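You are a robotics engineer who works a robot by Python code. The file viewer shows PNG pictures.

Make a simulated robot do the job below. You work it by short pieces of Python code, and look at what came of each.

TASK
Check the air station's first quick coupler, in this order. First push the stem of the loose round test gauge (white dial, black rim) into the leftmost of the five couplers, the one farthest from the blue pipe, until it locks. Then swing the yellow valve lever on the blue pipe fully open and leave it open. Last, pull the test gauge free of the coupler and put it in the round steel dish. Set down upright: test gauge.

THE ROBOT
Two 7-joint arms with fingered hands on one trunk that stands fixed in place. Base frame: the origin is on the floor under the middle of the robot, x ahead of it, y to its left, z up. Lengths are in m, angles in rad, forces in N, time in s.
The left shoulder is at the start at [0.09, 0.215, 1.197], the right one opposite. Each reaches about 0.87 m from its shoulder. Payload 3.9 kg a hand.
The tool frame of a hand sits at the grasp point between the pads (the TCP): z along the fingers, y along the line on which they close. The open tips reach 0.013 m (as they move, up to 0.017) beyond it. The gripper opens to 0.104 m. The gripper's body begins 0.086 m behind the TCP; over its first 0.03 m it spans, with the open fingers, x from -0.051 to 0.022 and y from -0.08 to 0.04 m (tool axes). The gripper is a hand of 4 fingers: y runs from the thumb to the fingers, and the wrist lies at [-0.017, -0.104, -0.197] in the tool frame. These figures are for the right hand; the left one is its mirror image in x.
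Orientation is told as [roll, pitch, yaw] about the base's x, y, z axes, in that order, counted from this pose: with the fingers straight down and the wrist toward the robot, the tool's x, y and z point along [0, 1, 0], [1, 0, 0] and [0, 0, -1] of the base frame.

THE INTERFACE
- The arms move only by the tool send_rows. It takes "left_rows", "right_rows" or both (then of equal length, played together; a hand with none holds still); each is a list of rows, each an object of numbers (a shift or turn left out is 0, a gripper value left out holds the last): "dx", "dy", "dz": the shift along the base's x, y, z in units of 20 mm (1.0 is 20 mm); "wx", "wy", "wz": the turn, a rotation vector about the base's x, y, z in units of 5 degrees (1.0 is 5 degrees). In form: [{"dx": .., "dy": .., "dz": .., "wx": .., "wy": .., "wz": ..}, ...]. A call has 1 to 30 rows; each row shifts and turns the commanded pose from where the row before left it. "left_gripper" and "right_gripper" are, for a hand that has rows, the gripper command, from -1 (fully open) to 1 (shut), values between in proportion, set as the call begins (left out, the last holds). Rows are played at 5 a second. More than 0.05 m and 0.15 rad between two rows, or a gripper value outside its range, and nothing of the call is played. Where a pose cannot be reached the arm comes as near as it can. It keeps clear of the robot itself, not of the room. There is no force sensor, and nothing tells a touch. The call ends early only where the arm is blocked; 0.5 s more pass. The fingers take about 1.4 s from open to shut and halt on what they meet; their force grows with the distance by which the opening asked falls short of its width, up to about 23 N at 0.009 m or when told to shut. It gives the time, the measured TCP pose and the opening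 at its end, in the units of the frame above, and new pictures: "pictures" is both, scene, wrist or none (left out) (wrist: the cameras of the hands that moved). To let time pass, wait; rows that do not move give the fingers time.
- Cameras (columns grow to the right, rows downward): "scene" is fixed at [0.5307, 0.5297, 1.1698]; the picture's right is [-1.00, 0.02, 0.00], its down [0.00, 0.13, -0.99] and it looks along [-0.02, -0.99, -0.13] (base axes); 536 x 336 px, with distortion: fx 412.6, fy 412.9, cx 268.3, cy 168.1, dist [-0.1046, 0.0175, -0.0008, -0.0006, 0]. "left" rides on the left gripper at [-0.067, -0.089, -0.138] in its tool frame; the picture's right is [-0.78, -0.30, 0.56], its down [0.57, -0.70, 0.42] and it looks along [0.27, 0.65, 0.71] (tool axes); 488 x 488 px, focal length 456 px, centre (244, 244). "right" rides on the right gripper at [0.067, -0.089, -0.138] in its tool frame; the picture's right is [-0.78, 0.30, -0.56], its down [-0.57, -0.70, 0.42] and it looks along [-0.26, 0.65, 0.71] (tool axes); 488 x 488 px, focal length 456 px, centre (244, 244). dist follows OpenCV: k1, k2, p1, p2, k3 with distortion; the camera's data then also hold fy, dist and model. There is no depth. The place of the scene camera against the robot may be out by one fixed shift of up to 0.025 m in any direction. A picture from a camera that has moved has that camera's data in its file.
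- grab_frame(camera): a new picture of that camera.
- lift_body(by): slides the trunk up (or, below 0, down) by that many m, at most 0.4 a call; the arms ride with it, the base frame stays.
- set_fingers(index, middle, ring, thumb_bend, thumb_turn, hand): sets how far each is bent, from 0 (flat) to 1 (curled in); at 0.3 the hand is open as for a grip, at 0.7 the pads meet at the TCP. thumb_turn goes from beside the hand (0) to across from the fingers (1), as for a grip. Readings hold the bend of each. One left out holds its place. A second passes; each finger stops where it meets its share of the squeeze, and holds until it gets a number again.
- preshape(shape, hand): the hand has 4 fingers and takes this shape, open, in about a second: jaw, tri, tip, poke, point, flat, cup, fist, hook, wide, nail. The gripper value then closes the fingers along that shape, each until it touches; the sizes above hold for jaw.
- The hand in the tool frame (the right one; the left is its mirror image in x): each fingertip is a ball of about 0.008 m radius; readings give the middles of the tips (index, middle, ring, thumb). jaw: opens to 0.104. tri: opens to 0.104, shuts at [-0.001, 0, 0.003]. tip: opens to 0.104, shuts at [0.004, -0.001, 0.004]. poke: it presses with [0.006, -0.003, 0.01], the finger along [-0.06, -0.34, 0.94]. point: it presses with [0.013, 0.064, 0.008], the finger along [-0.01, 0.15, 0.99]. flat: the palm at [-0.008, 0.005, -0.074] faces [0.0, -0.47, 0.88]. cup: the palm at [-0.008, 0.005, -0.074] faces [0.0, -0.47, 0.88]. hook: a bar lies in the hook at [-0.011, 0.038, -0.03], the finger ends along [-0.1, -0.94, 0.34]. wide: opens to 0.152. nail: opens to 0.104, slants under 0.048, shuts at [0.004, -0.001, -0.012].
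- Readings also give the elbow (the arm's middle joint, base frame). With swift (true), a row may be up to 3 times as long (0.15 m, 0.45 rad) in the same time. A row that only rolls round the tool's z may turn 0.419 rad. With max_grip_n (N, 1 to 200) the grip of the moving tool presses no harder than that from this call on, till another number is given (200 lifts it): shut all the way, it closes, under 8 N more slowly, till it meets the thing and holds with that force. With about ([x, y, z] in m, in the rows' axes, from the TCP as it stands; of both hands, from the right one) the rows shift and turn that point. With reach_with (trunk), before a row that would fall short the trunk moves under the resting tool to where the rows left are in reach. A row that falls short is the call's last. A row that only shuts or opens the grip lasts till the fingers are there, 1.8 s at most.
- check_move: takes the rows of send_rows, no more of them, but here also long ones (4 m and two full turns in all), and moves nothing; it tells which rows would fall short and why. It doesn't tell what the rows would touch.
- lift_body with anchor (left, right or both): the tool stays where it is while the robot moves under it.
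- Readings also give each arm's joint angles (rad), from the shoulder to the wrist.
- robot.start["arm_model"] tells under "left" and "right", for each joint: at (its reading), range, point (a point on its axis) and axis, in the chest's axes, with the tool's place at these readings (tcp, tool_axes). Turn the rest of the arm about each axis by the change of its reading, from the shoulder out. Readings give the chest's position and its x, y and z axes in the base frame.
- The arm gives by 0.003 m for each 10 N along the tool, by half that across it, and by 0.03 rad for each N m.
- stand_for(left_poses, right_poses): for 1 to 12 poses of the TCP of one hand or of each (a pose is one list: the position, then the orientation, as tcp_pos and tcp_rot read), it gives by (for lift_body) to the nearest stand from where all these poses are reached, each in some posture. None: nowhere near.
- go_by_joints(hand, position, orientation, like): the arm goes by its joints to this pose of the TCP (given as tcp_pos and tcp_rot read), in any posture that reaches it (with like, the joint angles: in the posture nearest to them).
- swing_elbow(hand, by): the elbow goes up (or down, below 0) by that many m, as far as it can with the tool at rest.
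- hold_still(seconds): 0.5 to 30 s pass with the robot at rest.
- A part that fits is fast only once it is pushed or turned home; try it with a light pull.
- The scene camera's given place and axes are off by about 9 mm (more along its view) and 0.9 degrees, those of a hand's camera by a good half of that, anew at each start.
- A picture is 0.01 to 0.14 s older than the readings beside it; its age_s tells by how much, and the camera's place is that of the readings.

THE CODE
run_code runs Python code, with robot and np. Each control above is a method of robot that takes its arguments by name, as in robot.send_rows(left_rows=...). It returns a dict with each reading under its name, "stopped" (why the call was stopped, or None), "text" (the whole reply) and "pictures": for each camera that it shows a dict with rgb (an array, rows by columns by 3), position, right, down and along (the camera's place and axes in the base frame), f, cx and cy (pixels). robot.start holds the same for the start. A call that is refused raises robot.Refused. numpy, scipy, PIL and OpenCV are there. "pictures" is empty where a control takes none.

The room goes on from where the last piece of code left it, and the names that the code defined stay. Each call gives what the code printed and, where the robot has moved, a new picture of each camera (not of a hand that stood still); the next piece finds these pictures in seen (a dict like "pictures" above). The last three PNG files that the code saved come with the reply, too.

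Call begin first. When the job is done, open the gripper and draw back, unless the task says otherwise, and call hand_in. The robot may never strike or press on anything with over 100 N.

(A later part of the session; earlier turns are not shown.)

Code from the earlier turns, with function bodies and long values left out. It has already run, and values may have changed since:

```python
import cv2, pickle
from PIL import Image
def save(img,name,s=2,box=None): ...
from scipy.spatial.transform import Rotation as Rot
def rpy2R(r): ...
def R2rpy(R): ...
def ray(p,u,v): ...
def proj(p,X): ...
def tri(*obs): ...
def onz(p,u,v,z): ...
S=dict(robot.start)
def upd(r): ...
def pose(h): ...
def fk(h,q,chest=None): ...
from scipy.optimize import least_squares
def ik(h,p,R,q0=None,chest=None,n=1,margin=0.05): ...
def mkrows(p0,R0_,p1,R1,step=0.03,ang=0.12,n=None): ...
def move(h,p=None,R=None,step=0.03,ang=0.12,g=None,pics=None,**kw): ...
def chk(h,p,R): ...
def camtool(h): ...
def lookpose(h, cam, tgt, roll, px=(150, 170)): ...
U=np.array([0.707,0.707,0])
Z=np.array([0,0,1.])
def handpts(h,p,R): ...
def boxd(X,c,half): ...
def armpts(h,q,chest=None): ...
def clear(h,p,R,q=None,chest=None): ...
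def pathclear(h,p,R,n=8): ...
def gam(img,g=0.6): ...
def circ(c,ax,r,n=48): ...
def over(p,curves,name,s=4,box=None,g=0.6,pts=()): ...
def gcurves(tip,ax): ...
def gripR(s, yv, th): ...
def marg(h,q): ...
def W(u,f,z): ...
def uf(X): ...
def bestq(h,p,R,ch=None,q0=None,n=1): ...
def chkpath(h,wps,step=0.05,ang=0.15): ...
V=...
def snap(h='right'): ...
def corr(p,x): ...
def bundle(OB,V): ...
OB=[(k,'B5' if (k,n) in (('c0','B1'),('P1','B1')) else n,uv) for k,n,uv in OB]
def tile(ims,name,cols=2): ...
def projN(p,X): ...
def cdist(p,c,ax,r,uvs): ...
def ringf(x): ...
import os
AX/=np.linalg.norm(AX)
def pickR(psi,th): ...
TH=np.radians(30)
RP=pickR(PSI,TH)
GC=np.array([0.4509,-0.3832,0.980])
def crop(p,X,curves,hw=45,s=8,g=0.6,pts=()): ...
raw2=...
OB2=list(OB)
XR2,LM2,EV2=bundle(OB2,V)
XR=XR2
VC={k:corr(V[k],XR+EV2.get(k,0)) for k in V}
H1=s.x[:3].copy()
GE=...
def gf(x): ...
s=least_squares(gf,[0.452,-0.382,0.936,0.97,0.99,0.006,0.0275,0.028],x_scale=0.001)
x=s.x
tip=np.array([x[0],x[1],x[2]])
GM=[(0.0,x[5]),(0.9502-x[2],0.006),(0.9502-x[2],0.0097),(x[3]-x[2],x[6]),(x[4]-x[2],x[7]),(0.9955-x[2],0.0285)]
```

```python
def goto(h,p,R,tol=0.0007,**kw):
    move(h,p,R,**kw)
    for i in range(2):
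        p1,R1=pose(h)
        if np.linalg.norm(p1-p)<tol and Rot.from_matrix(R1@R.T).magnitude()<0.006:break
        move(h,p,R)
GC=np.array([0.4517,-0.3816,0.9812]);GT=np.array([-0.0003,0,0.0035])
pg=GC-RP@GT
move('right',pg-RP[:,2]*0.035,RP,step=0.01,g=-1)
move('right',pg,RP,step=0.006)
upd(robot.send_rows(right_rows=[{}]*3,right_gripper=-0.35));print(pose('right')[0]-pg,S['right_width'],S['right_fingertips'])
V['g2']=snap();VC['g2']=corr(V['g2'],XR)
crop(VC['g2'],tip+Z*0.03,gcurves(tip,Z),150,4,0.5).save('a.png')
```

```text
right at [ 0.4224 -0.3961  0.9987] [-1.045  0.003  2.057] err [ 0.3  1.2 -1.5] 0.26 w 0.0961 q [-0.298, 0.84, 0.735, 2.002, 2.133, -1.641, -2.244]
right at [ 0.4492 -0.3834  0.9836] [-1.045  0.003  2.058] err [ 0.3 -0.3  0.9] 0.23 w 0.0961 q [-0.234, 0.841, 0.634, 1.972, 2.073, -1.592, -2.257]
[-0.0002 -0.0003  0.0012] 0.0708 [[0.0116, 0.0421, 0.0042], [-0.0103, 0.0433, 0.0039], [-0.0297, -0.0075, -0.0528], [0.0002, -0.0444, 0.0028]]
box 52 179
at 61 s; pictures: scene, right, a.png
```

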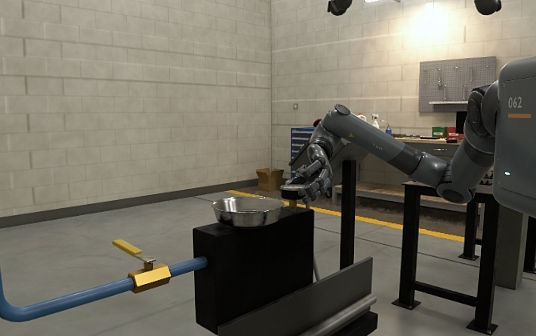

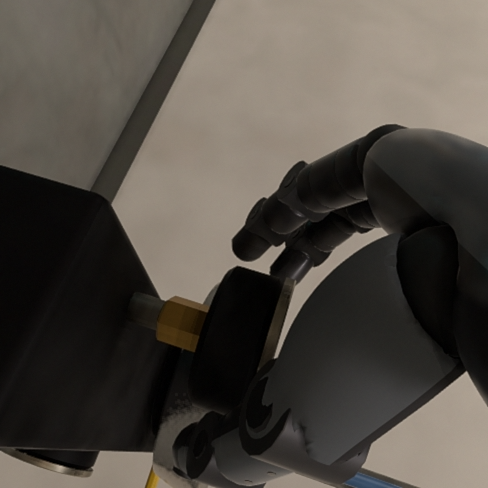

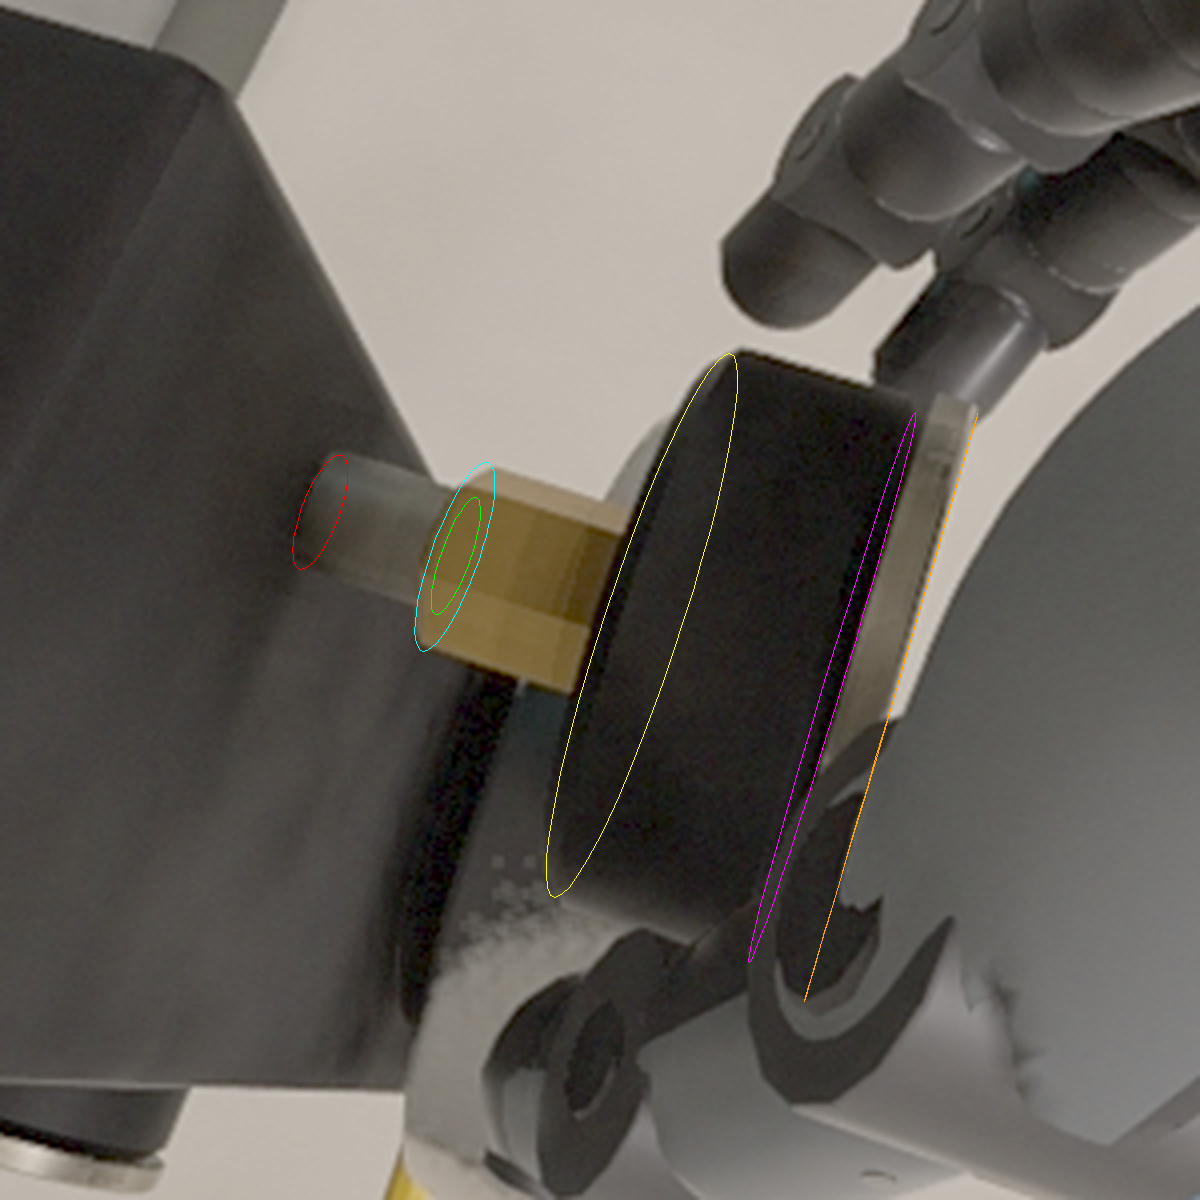

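```python
upd(robot.send_rows(right_rows=[{'dz':-0.05},{}],right_gripper=-0.22));print(pose('right')[0]-pg,S['right_width'])
upd(robot.send_rows(right_rows=[{}]*8,right_gripper=1,max_grip_n=4));print(pose('right')[0]-pg,S['right_width'],S['right_fingertips'])
V['g3']=snap();VC['g3']=corr(V['g3'],XR)
crop(VC['g3'],tip+Z*0.03,gcurves(tip,Z),150,4,0.5).save('a.png')
```

```text
[-0.0002 -0.0004  0.0012] 0.062
[0.     0.0002 0.001 ] 0.0521 [[0.0101, 0.0314, 0.0042], [-0.0114, 0.0326, 0.0029], [-0.0297, -0.0067, -0.0612], [0.0009, -0.036, 0.0027]]
box 51 178
at 64 s; pictures: scene, right, a.png
```

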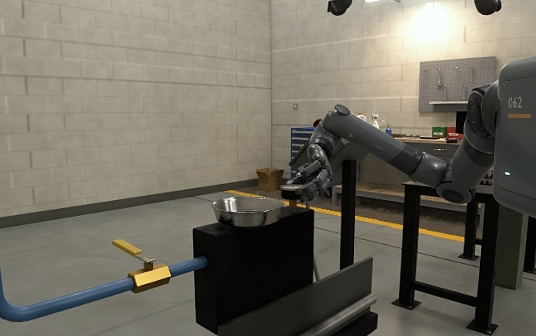

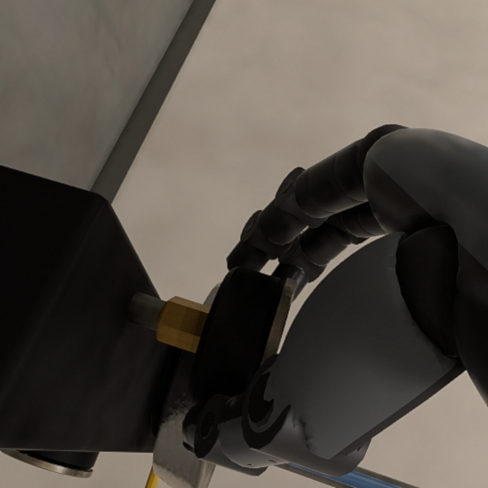

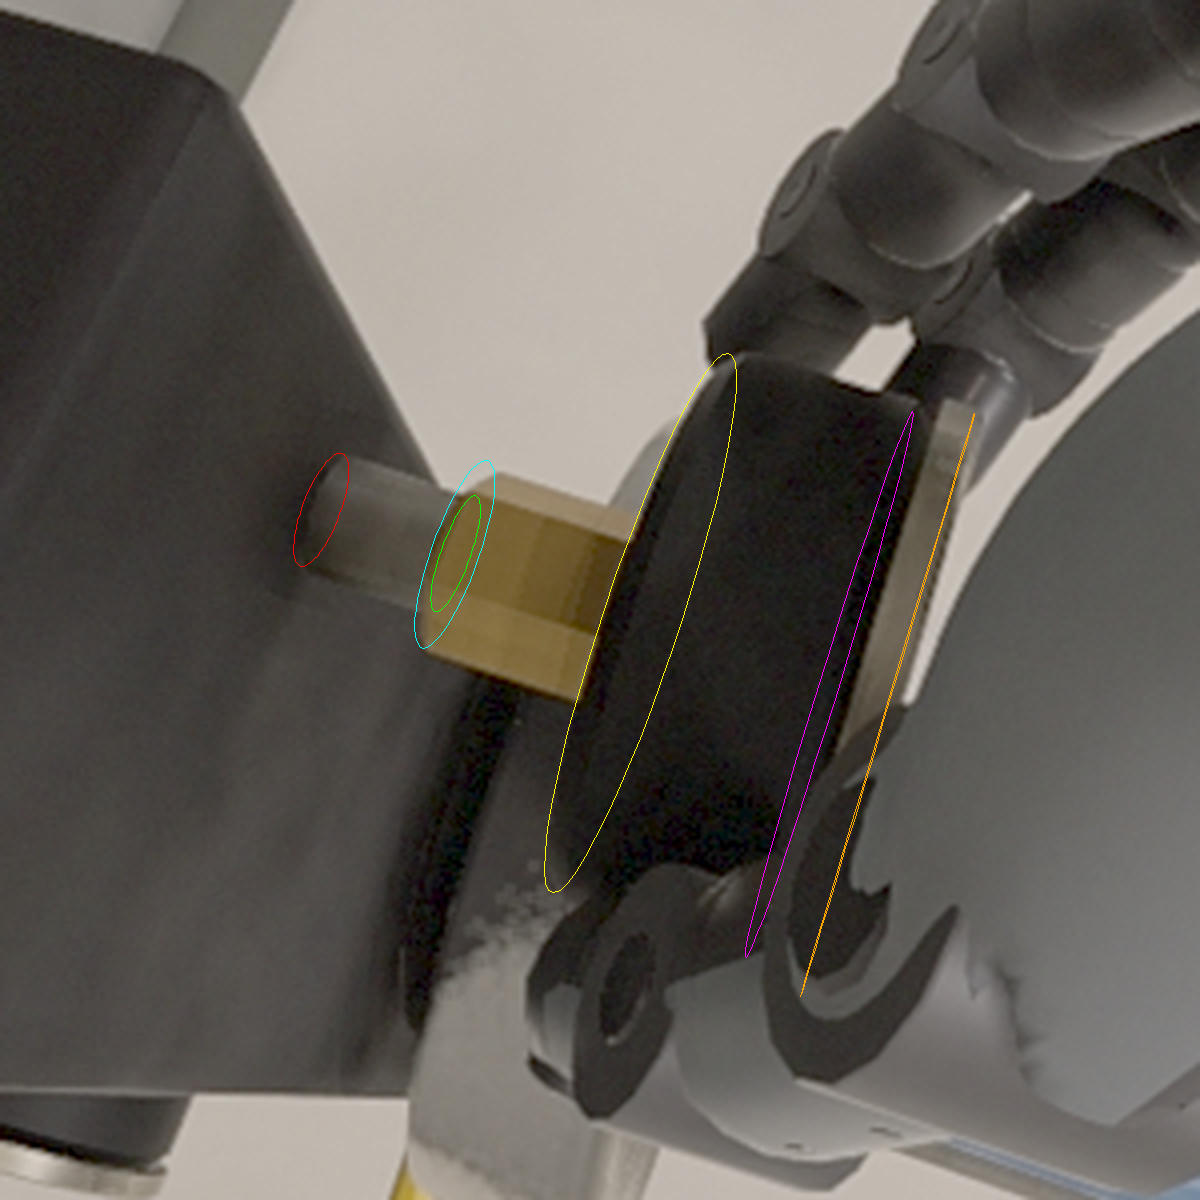

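```python
upd(robot.send_rows(right_rows=[{}]*5,right_gripper=1,max_grip_n=200));print(pose('right')[0]-pg,S['right_width'],S['right_fingertips'])
upd(robot.send_rows(right_rows=[{'dz':0.15}]*4+[{'dz':0.4}]*5));print(pose('right')[0]-pg,S['right_width'],S['right_fingertips'])
V['g4']=snap();VC['g4']=corr(V['g4'],XR)
p1,R1=pose('right')
def tool_of(k):
    p=V[k];C=np.array([p['right'],p['down'],p['along']]).T
    return None
tipT=RP.T@(tip-(pg+[0,0,0.001]));axT=RP.T@Z;print(tipT,axT)
crop(VC['g4'],p1+R1@(tipT+axT*0.03),gcurves(p1+R1@tipT,R1@axT),120,5,0.5).save('a.png')
```

```text
[-0.0004  0.0005  0.0009] 0.0455 [[0.0101, 0.0314, 0.0042], [-0.0112, 0.0324, 0.0044], [-0.0303, -0.0032, -0.064], [-0.0003, -0.034, 0.0032]]
[-0.0002  0.0006  0.0536] 0.0456 [[0.0101, 0.0314, 0.0042], [-0.0112, 0.0324, 0.0044], [-0.0303, -0.0032, -0.064], [-0.0003, -0.034, 0.0032]]
[ 0.0401 -0.      0.0269] [-0.866  0.    -0.5  ]
box 80 206
at 68 s; pictures: scene, right, a.png
```

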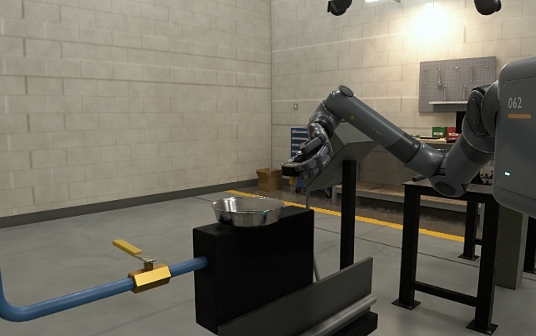

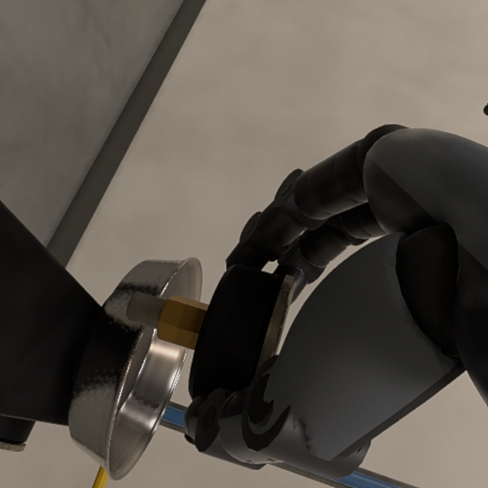

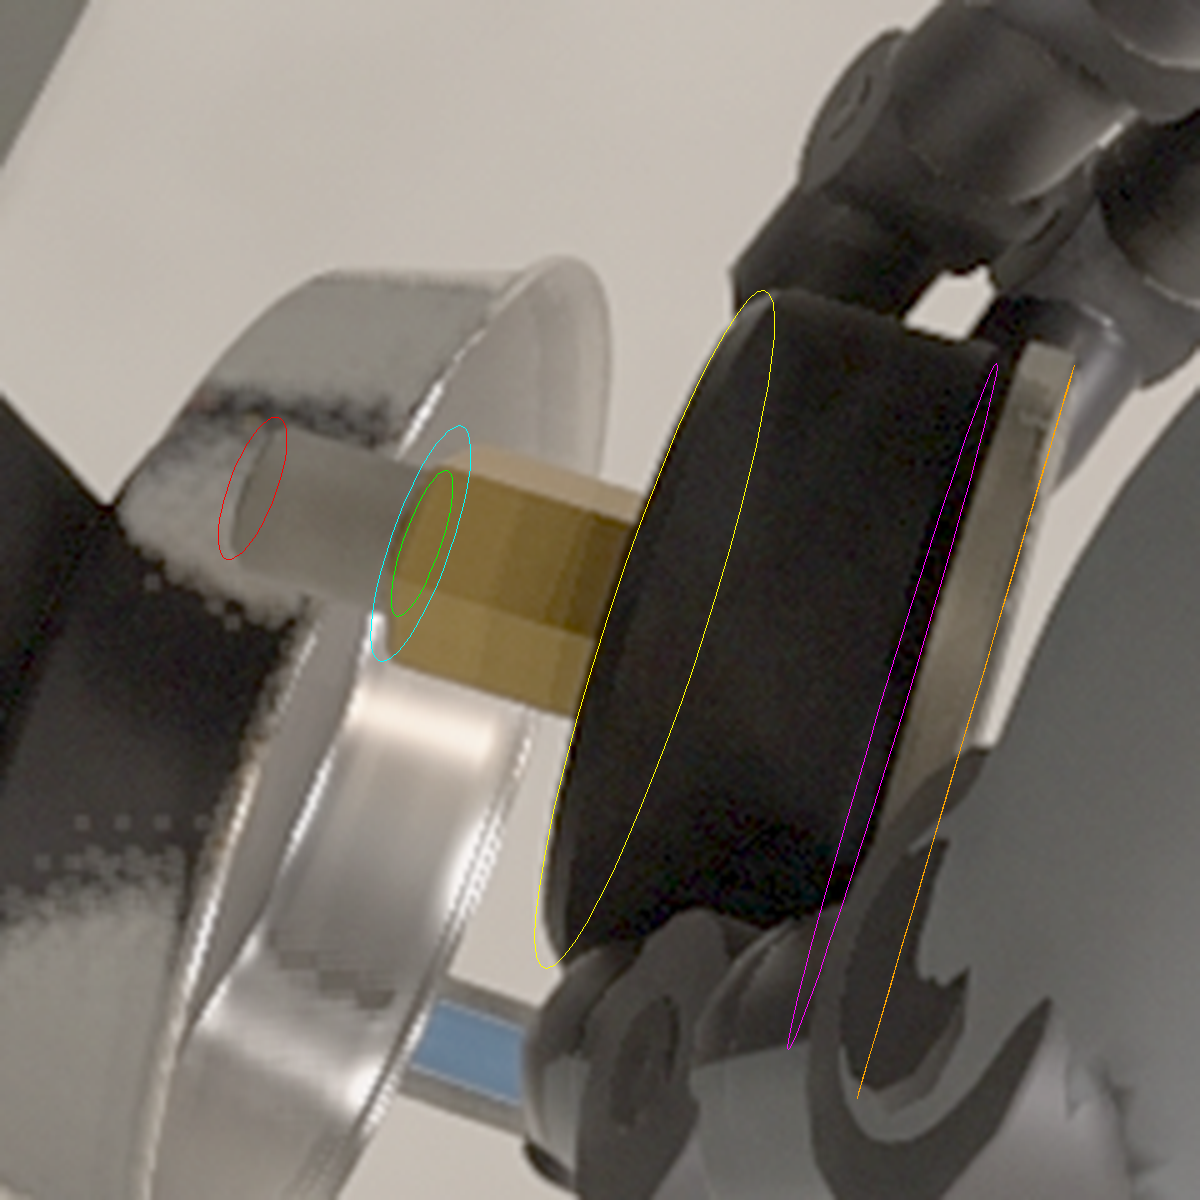

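```python
ph=np.radians(-45);RI=gripR(-AX,np.cos(ph)*U+np.sin(ph)*Z,TH)
pre=H1+AX*0.03-RI@tipT;print(uf(pre),np.degrees(R2rpy(RI)))
w1=np.array([0.37,-0.47,1.05]);R_1=RP
w2=np.array([0.34,-0.58,0.97]);R_2=Rot.from_rotvec(0.55*Rot.from_matrix(RI@RP.T).as_rotvec()).as_matrix()@RP
w3=pre+Z*0.17
print(chkpath('right',[(w1,R_1),(w2,R_2),(w3,RI)]))
for a,b in((w1,R_1),(w2,R_2),(w3,RI)):
    e,q=bestq('right',a,b,None,[-0.2,1.3,0.3,1.5,2,-1.6,-1.5]);print(round(e,3),q.round(2),clear('right',a,b,q))
```

```text
[-0.2194  0.6922  0.6569] [30.     45.0064 45.6875]
every row is in reach
0.0 [-0.57  1.08  0.96  1.81  2.45 -1.7  -2.39] {'gauge': 0.078}
0.0 [-0.67  1.34  0.82  1.75  1.92 -1.59 -1.38] {'block': 0.078}
0.0 [ 0.73  1.43 -1.2   0.94  1.94 -1.56 -0.86] {}
at 68 s; pictures: scene
```

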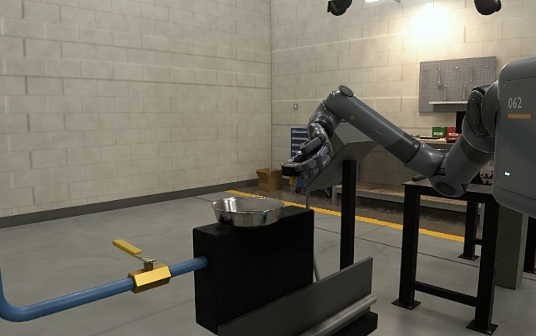

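```python
for a,b in((w1,R_1),(w2,R_2),(w3,RI)):move('right',a,b,step=0.025,ang=0.09)
upd(robot.lift_body(by=-0.17));print(uf(pose('right')[0]),S['right_width'],S['right_fingertips'],S['right_joint angles'])
V['i0']=snap();VC['i0']=corr(V['i0'],XR)
p1,R1=pose('right')
ringc=lambda:[circ(H1,AX,0.0088),circ(H1,AX,0.0153)]
crop(VC['i0'],p1+R1@(tipT+axT*0.0),gcurves(p1+R1@tipT,R1@axT)+ringc(),125,5,0.6).save('a.png')
```

```text
right at [ 0.3718 -0.4715  1.0486] [-1.05  -0.001  2.058] err [ 1.8 -1.5 -1.4] 0.19 w 0.0456 q [-0.374, 0.939, 0.969, 1.836, 2.309, -1.831, -2.267]
right at [ 0.3393 -0.5779  0.9702] [-0.091  0.184  1.228] err [-0.7  2.1  0.2] 0.17 w 0.0454 q [-0.653, 1.319, 0.82, 1.766, 1.902, -1.613, -1.367]
right at [ 0.3349 -0.645   0.8281] [0.521 0.79  0.799] err [ 0.6 -0.3  1.2] 0.34 w 0.0454 q [0.389, 1.274, -0.461, 0.949, 1.501, -1.766, -0.824]
[-0.2211  0.6924  0.6576] 0.0453 [[0.0101, 0.0314, 0.0042], [-0.0112, 0.0324, 0.0044], [-0.0301, -0.0041, -0.0654], [0.0004, -0.0328, 0.0034]] [0.391, 1.279, -0.469, 0.948, 1.506, -1.759, -0.827]
box 2 180
at 79 s; pictures: scene, right, left, a.png
```

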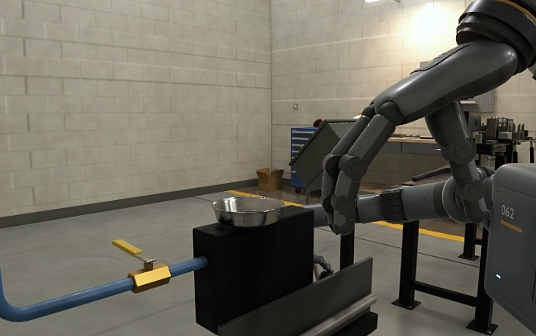

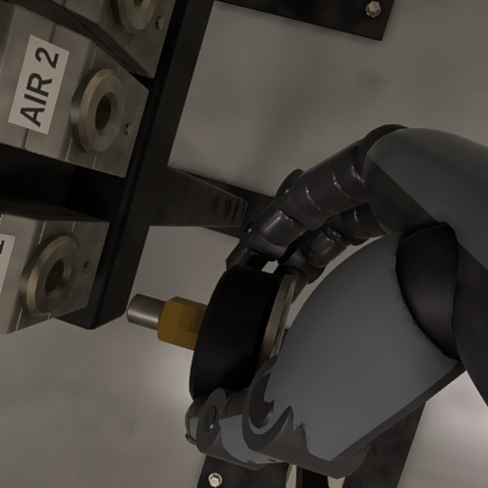

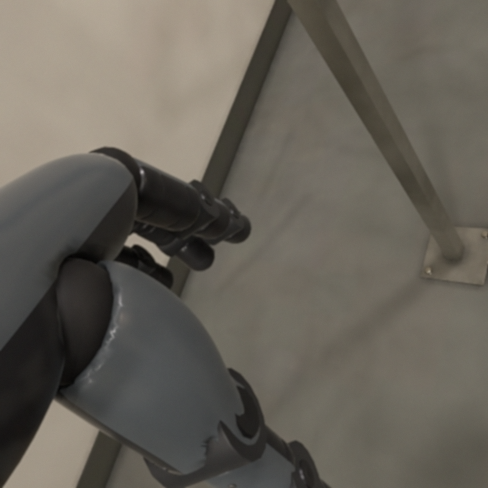

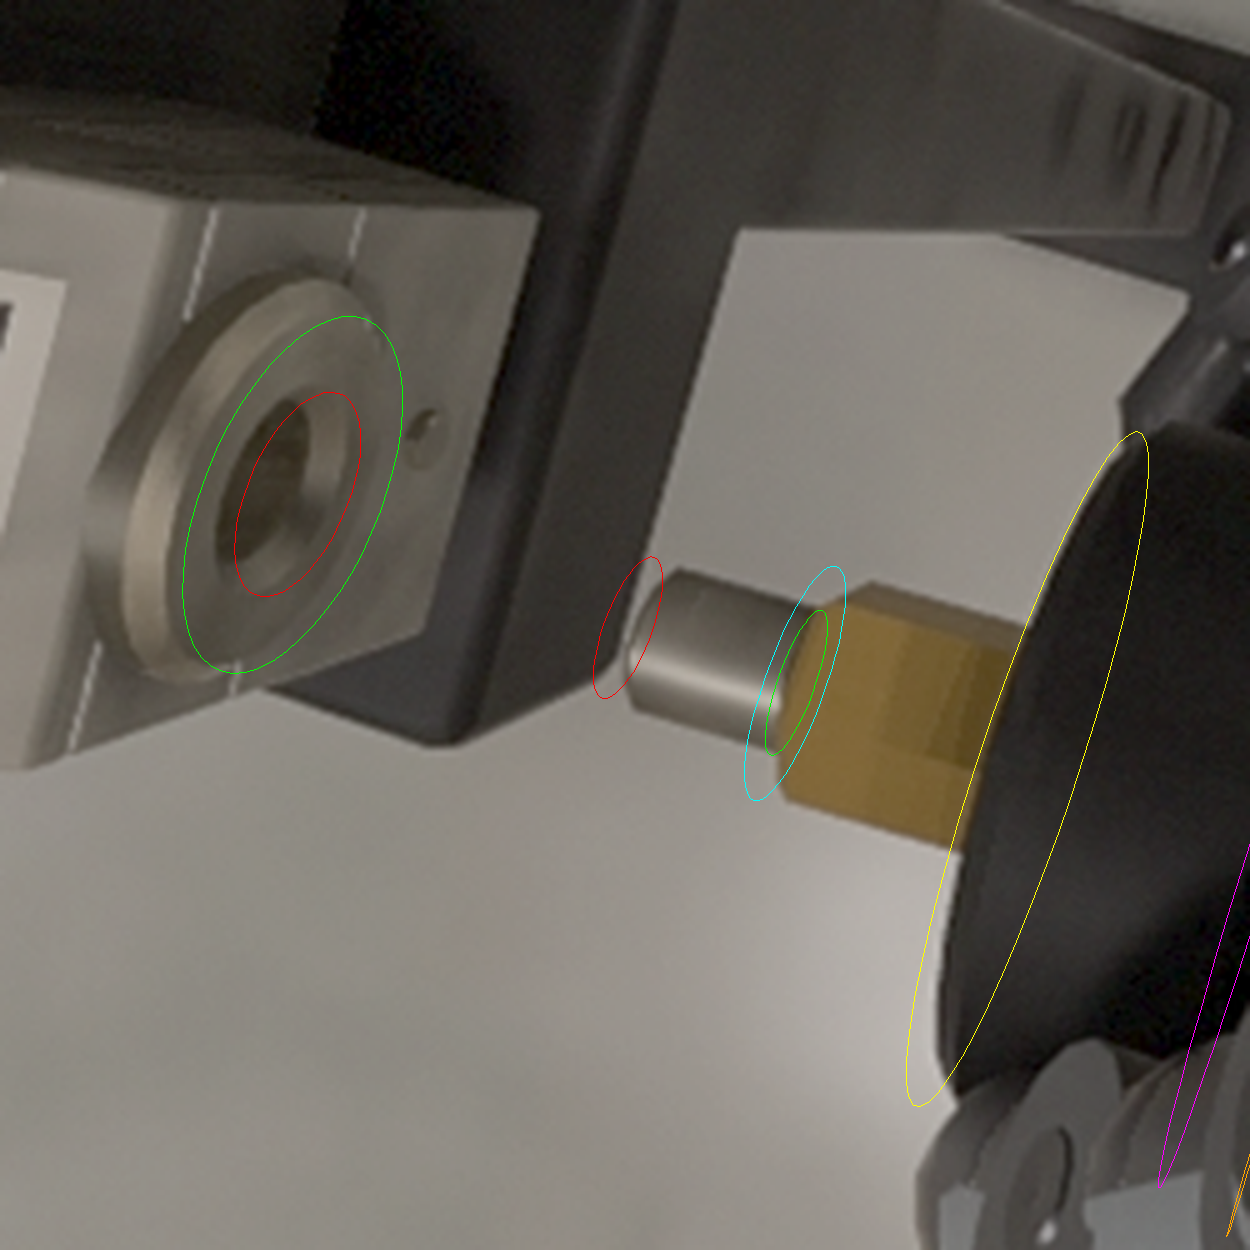

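```python
TIP0=tip.copy()
HEX={n:LM2[n]-TIP0 for n in('hA','hB','hC','hD')}   # gauge frame = world axes at pick
def toolpose(p):
    C=np.array([p['right'],p['down'],p['along']]).T;Uu,_,Vt=np.linalg.svd(C);C=Uu@Vt
    R=C@CTn[1].T;return p['position']-R@CTn[0],R
# nominal camera-in-tool from several same-instant readings
Cn=np.array([[-0.776,-0.573,-0.265],[0.297,-0.701,0.649],[-0.557,0.425,0.713]]);Uu,_,Vt=np.linalg.svd(Cn);CTn=(np.array([0.0672,-0.0892,-0.1372]),Uu@Vt)
def sil(p,c,ax,r,uvs):
    out=[]
    for uv in uvs:
        o,d=ray(p,*uv);n=np.cross(d,ax);n/=np.linalg.norm(n)
        out.append((abs(n@(o-c))-r)*456/np.linalg.norm(c-o))
    return np.array(out)
def fitg(k,box,s_,d,prior,sd=(0.0015,0.04)):
    p=VC[k];pt,Rt=toolpose(V[k]);cv=lambda a:np.array(a,float)/s_+box-0.5
    def f(x):
        Rg=Rt@Rot.from_rotvec(x[3:]).as_matrix()@prior[1];c=pt+Rt@(prior[0]+prior[1]@(Z*0.045)+x[:3]);t=c-Rg@(Z*0.045);ax=Rg[:,2];r=[]
        for n,pts in d.items():
            if n in HEX:r.append((proj(p,t+Rg@HEX[n])-cv(pts))*0.7)
            elif n=='stem':r.append(sil(p,t,ax,0.006,cv(pts)))
            elif n=='case':r.append(sil(p,t+ax*0.045,ax,0.0274,cv(pts)))
            else:
                h,rad={'tip':GM[0],'cb':GM[3],'ct':GM[4],'bz':GM[5]}[n];r.append(cdist(p,t+ax*h,ax,rad,cv(pts)))
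        f.out=(Rt.T@(t-pt),Rt.T@Rg)
        return np.r_[np.concatenate(r)/0.5,x[:3]/sd[0],x[3:]/sd[1]]
    s=least_squares(f,np.zeros(6),x_scale=0.001);f(s.x)
    print('gauge fit',s.x,'rms',np.sqrt(np.mean(s.fun[:-6]**2))*0.5,'sd',np.sqrt(np.diag(np.linalg.inv(s.jac.T@s.jac))))
    return f.out
pt,Rt=toolpose(V['g2']);G_pre=(Rt.T@(TIP0-pt),Rt.T.copy());print(G_pre[0],G_pre[1][:,2])
Gh=fitg('i0',(2,180),5,{'stem':[(680,568),(820,608),(632,708),(775,750)],'tip':[(655,590),(635,635),(628,680)],'hA':(872,581),'hB':(826,608),'hC':(781,735),'hD':(785,799),'cb':[(1165,424),(1120,455),(1070,535),(1028,625),(962,850),(940,980),(940,1050)]},G_pre)
print(Gh[0],Gh[1][:,2])
def fitring(k,box,s_,L):
    p=VC[k]
    def f(x):
        r=[cdist(p,H1+x-AX*(0.0022 if j==2 else 0),AX,[0.0089,0.0153,0.0172][j],np.array(pts)/s_+box-0.5) for j,pts in enumerate(L) if len(pts)]
        return np.r_[np.concatenate(r)/0.5,x/0.0012]
    s=least_squares(f,np.zeros(3),x_scale=0.001);print('ring shift',uf(s.x),np.sqrt(np.mean(s.fun[:-3]**2))*0.5);return H1+s.x
Hn=fitring('i0',(2,180),5,[[(320,385),(348,430),(335,510),(295,572),(250,592),(218,540),(232,470),(275,410)],[(168,580),(180,480),(230,375),(285,325),(335,310),(190,650)],[(124,570),(140,470),(190,365),(250,300),(310,277),(135,650),(175,682)]])
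pt,Rt=toolpose(V['i0']);print('tip-hole',uf(pt+Rt@Gh[0]-Hn),'axis',uf(Rt@Gh[1][:,2]),uf(AX),'tool diff',pt-p1)
crop(VC['i0'],pt+Rt@(Gh[0]+Gh[1][:,2]*0.01),gcurves(pt+Rt@Gh[0],Rt@Gh[1][:,2])+[circ(Hn,AX,0.0089),circ(Hn,AX,0.0153)],150,4,0.6).save('a.png')
```

```text
[ 0.038  -0.0014  0.027 ] [-0.8641 -0.0023 -0.5033]
gauge fit [ 0.0003  0.0008 -0.001  -0.0632 -0.0668 -0.0324] rms 0.5041348387757592 sd [0.0002 0.0004 0.0007 0.0177 0.0048 0.0114]
[ 0.0368 -0.0003  0.0285] [-0.8287 -0.0085 -0.5596]
ring shift [ 0.0008 -0.0004  0.002 ] 0.6683726667017696
tip-hole [-0.0027  0.0331 -0.0032] axis [0.0615 0.9962 0.0596] [0.012  0.9998 0.    ] tool diff [0.0017 0.0012 0.0004]
box 7 164
at 79 s; pictures: a.png
```

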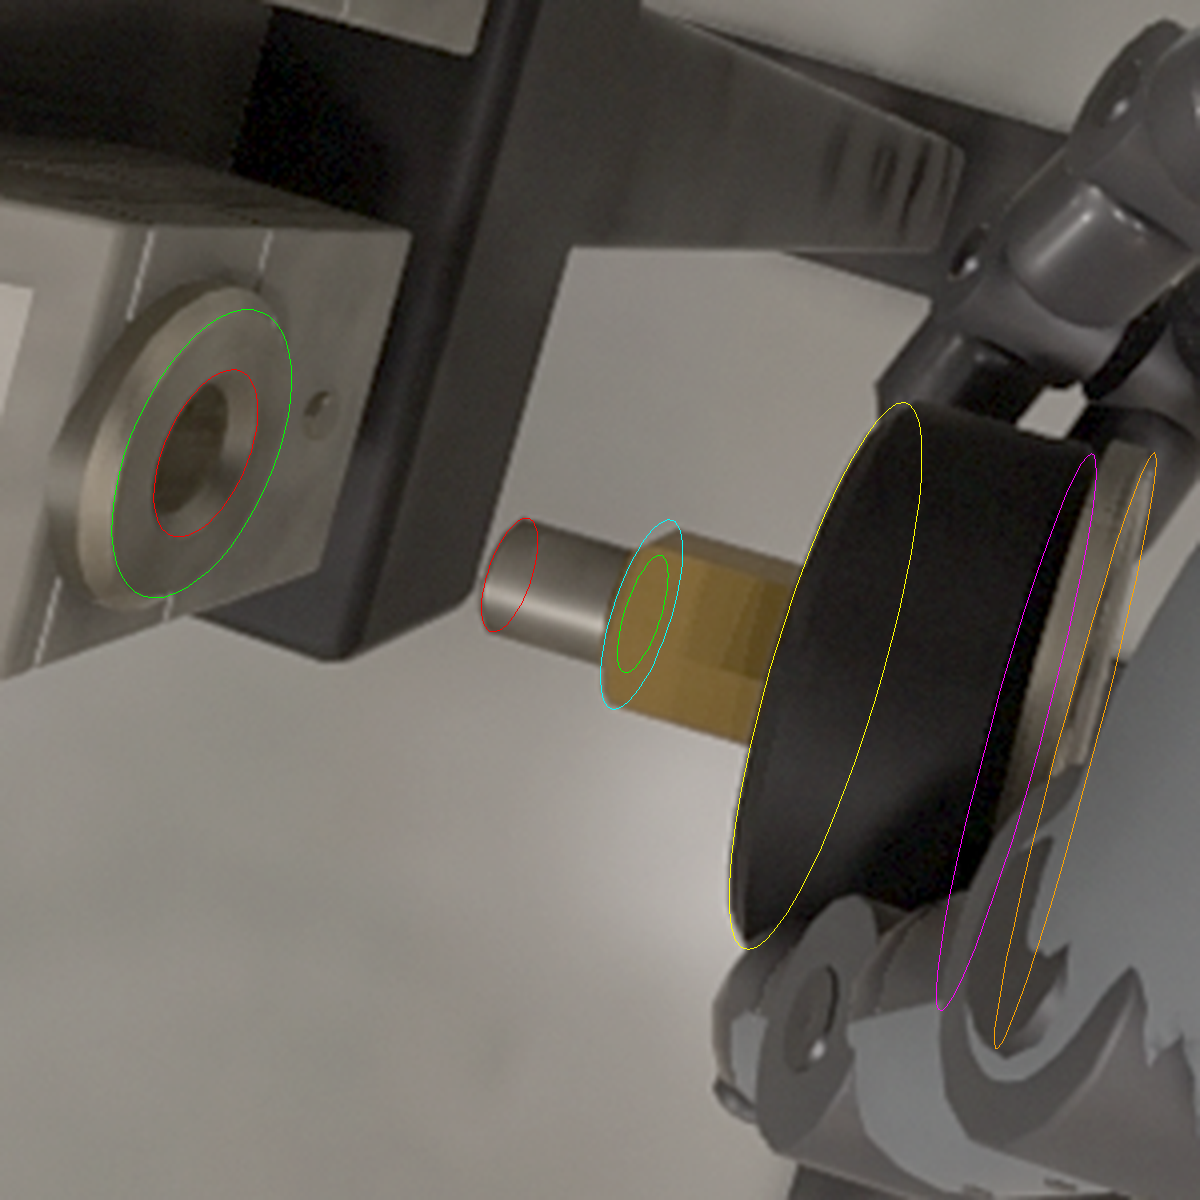

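```python
def rel(h,dp,rv=(0,0,0),n=None,step=0.004,extra=0,**kw):
    dp=np.array(dp,float);rv=np.array(rv,float)
    n=n or max(1,int(np.ceil(max(np.linalg.norm(dp)/step,np.linalg.norm(rv)/0.03))))
    d=dp/n/0.02;w=np.degrees(rv)/n/5
    rows=[dict(dx=float(d[0]),dy=float(d[1]),dz=float(d[2]),wx=float(w[0]),wy=float(w[1]),wz=float(w[2]))]*n+[{}]*extra
    return upd(getattr(robot,'send_rows')(**{h+'_rows':rows},**kw))
def align(k,Gh,tiptgt,axtgt,**kw):
    pt,Rt=toolpose(V[k]);ax=Rt@Gh[1][:,2];c=np.cross(ax,axtgt);rv=c/np.linalg.norm(c)*np.arcsin(np.linalg.norm(c))
    Rn=Rot.from_rotvec(rv).as_matrix()@Rt;pn=tiptgt-Rn@Gh[0]
    print('shift',uf(pn-pt),'turn',np.degrees(rv));return rel('right',pn-pt,rv,**kw)
Hm=(H1+Hn)/2
align('i0',Gh,Hm+AX*0.010,AX)
def look(k,hw=150,s=4,H=None):
    V[k]=snap();VC[k]=corr(V[k],XR);pt,Rt=toolpose(V[k]);H=H1 if H is None else H
    print('tip-H1',uf(pt+Rt@Gh[0]-H1),'axis',uf(Rt@Gh[1][:,2]),S['right_width'],S['right_fingertips'])
    X=pt+Rt@(Gh[0]+Gh[1][:,2]*0.018)
    crop(VC[k],X,[],hw,s,0.55).save('b.png')
    crop(VC[k],X,gcurves(pt+Rt@Gh[0],Rt@Gh[1][:,2])+[circ(H,AX,0.0089),circ(H,AX,0.0153)],hw,s,0.55).save('a.png')
look('i1',125,5)
```

```text
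shift [ 0.0001 -0.0225 -0.0006] turn [ 2.388   2.446  -2.8396]
tip-H1 [ 0.0009  0.0093 -0.0001] axis [ 0.0119  0.9998 -0.0002] 0.0453 [[0.0101, 0.0314, 0.0042], [-0.0112, 0.0324, 0.0044], [-0.0301, -0.0041, -0.0654], [0.0004, -0.0328, 0.0034]]
box 50 194
box 50 194
at 81 s; pictures: scene, right, b.png, a.png
```

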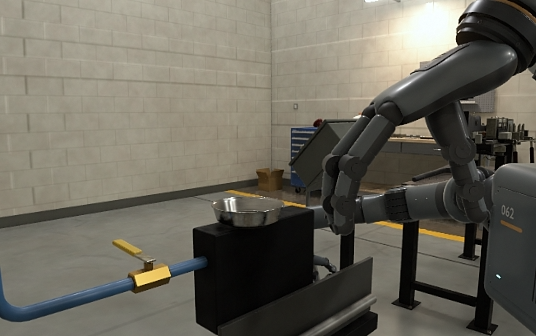

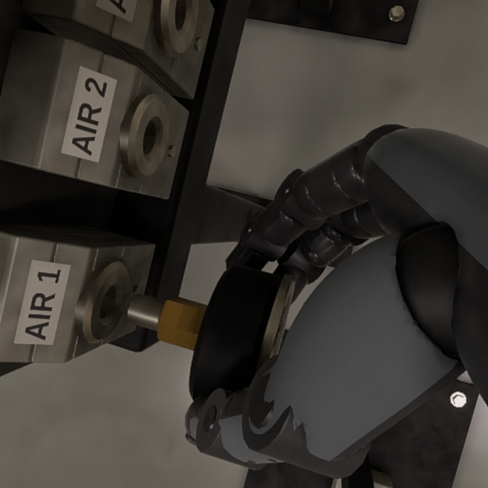

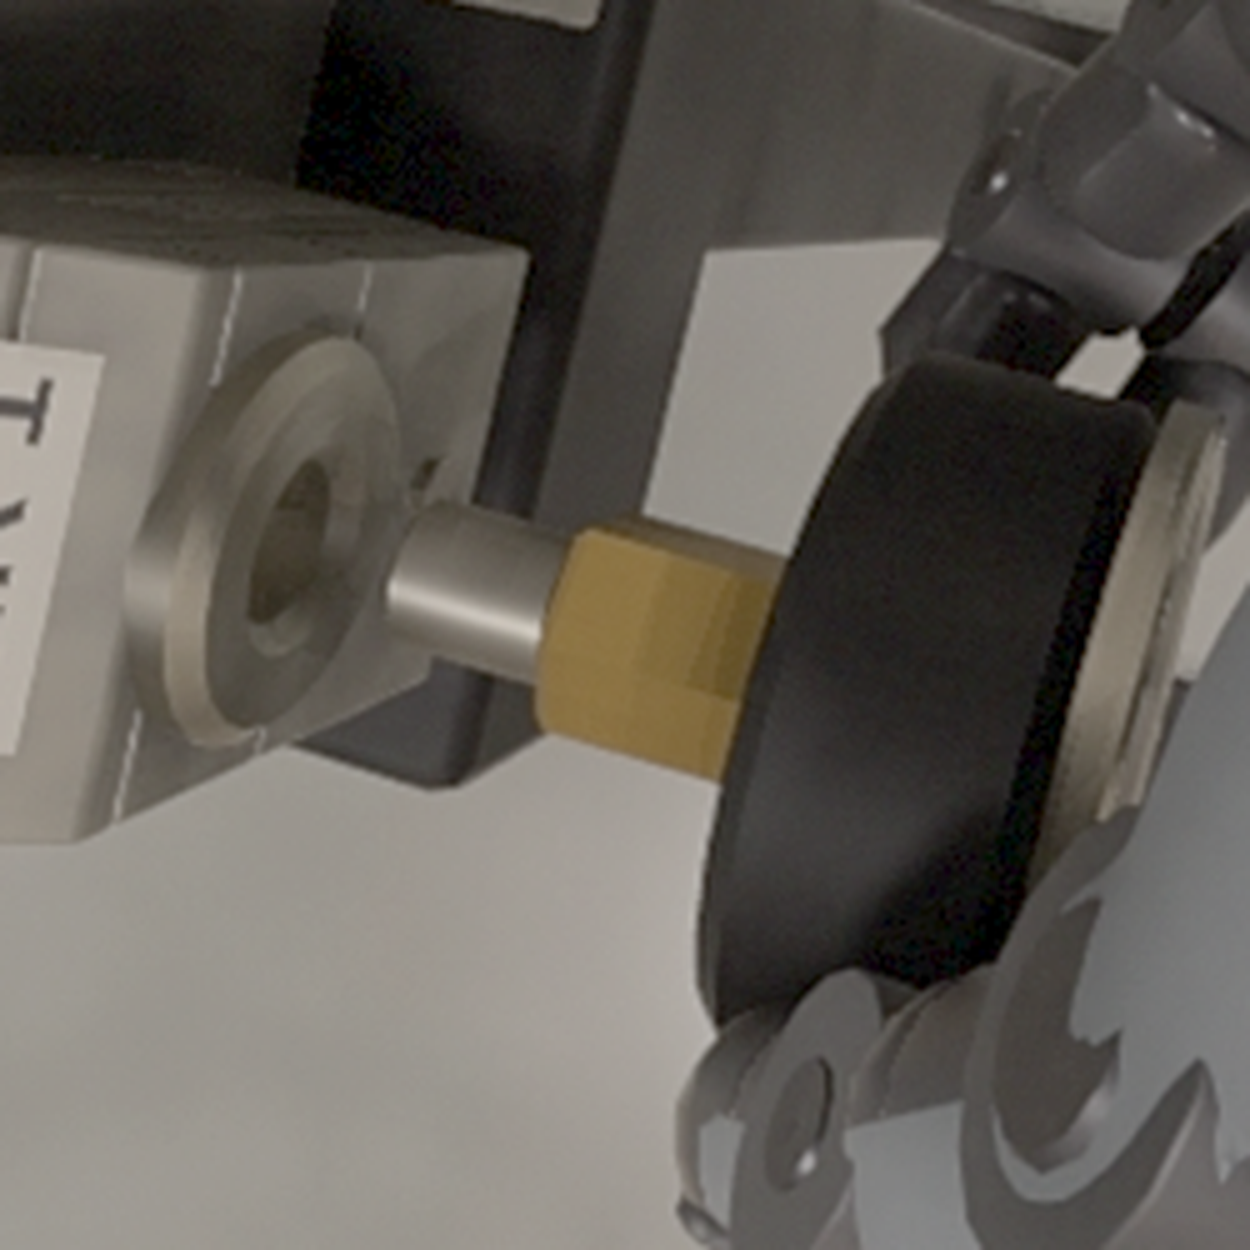

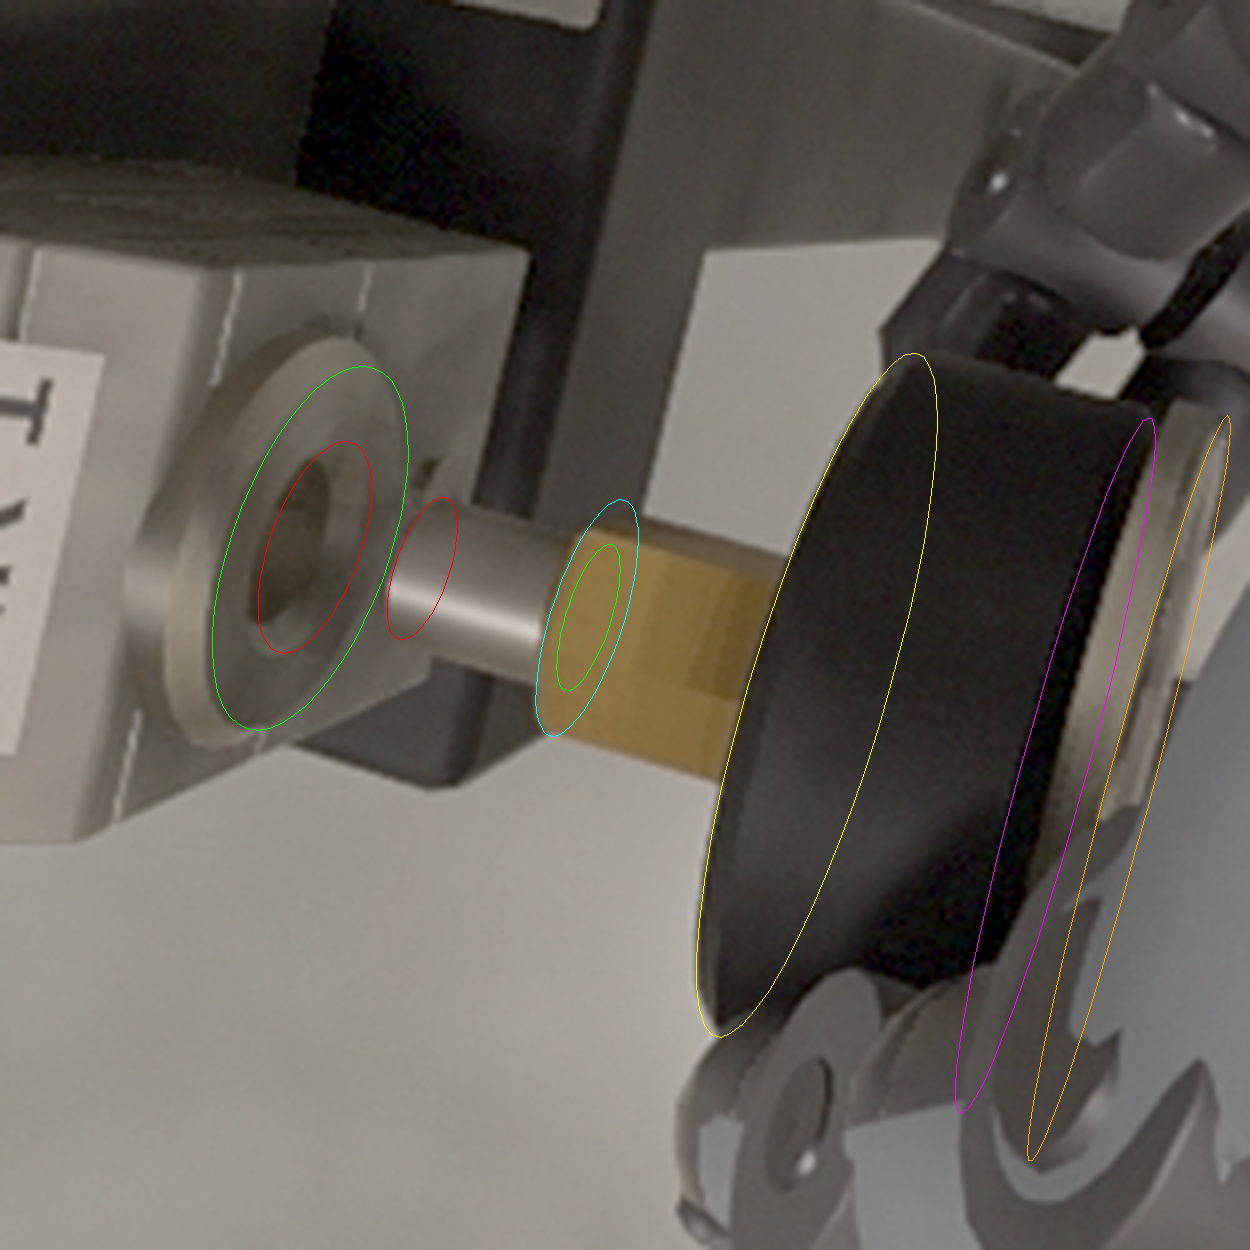

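```python
def pnp(k,names=('1TR','1BR','1BL','1TL','2TR','2BR','2BL','2TL')):
    g=cv2.cvtColor(V[k]['rgb'],cv2.COLOR_RGB2GRAY);p0=corr(V[k],XR);obs=[]
    for n in names:
        uv=proj(p0,LM2[n]).astype(np.float32)
        if not(6<uv[0]<482 and 6<uv[1]<482):continue
        r=cv2.cornerSubPix(g,uv.reshape(1,1,2).copy(),(4,4),(-1,-1),(3,30,0.01))[0,0]
        r=cv2.cornerSubPix(g,r.reshape(1,1,2).copy(),(3,3),(-1,-1),(3,30,0.01))[0,0]
        if 0<np.linalg.norm(r-uv)<5:obs.append((n,r))
    def f(x):
        p=corr(V[k],XR+x)
        return np.r_[np.concatenate([proj(p,LM2[n])-uv for n,uv in obs])/0.5,x[:3]/0.0008,x[3:]/0.002]
    s=least_squares(f,np.zeros(6),x_scale=0.001,loss='soft_l1',f_scale=2)
    p=corr(V[k],XR+s.x);print('pnp',len(obs),'cam shift',uf(p['position']-p0['position']),s.x[3:],'res',(s.fun[:-6]*0.5).round(1))
    # where the hole appears in the un-refined frame
    C0_=np.array([p0['right'],p0['down'],p0['along']]).T;C1=np.array([p['right'],p['down'],p['along']]).T
    return p0['position']+C0_@C1.T@(H1-p['position'])
Hp=pnp('i1');print(uf(Hp-H1))
Hn=fitring('i1',(50,194),5,[[(335,440),(362,480),(350,560),(315,625),(272,652),(247,600),(258,530),(295,470)],[(205,640),(215,540),(260,430),(310,378),(350,364),(225,705)],[(164,630),(178,525),(222,425),(280,358),(335,335),(178,710),(215,745)]])
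GM[4]=(0.0552,0.0275)
Gh=fitg('i1',(50,194),5,{'stem':[(450,500),(565,536),(400,640),(530,682)],'tip':[(420,515),(397,560),(388,610)],'hA':(630,516),'hB':(582,532),'hC':(537,660),'hD':(543,732),'cb':[(925,355),(880,390),(830,470),(786,557),(722,780),(700,920),(705,1000)],'ct':[(1165,425),(1130,510),(1080,680),(1035,870)]},Gh)
pt,Rt=toolpose(V['i1']);print(Gh[0],Gh[1][:,2],'tip-hole',uf(pt+Rt@Gh[0]-Hp),uf(pt+Rt@Gh[0]-Hn),'axis',uf(Rt@Gh[1][:,2]))
```

```text
pnp 7 cam shift [ 0.0001  0.0002 -0.0006] [-0.0003  0.0004  0.0007] res [-0.1  0.2 -0.4 -0.1  0.1 -0.1  0.   0.5  0.1 -0.   0.2  0.1  0.  -0.8]
[-0.0001 -0.0002  0.0006]
ring shift [ 0.0001 -0.0009  0.    ] 0.7205022409002225
gauge fit [ 0.0007 -0.0018 -0.003   0.0197  0.0001  0.0131] rms 0.97320525301423 sd [0.0002 0.0003 0.0006 0.0171 0.0046 0.0116]
[ 0.0374 -0.0021  0.0255] [-0.8287 -0.0084 -0.5597] tip-hole [0.0017 0.0107 0.0026] [0.0015 0.0114 0.0032] axis [ 0.0121  0.9998 -0.0003]
at 81 s; pictures: none, as the robot has not moved
```

```python
Gb=fitg('g2',(52,179),4,{'stem':[(340,453),(445,487),(305,568),(415,603)],'tip':[(318,470),(298,520),(293,550)],'hA':(497,470),'hB':(458,490),'hC':(420,600),'hD':(420,645),'cb':[(738,350),(705,385),(665,450),(628,530),(575,695),(552,800),(550,870)],'ct':[(935,397),(905,500),(865,640),(825,765)]},G_pre,sd=(0.005,0.04))
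print(Gb[0]-G_pre[0],Gb[1][:,2])
ims=[]
for k in('g2','i1'):
    im=Image.fromarray(gam(V[k]['rgb'],0.45)[255:415,115:305]).resize((190*6,160*6),Image.BICUBIC);ims.append(im)
ims[0].save('a.png');ims[1].save('b.png')
```

```text
gauge fit [ 0.0004 -0.0001 -0.0009 -0.0897 -0.0025 -0.0523] rms 0.8769406611353515 sd [0.0001 0.0002 0.0004 0.0031 0.003  0.0024]
[ 0.0004 -0.0001 -0.0008] [-0.8629 -0.0024 -0.5053]
at 81 s; pictures: a.png, b.png
```

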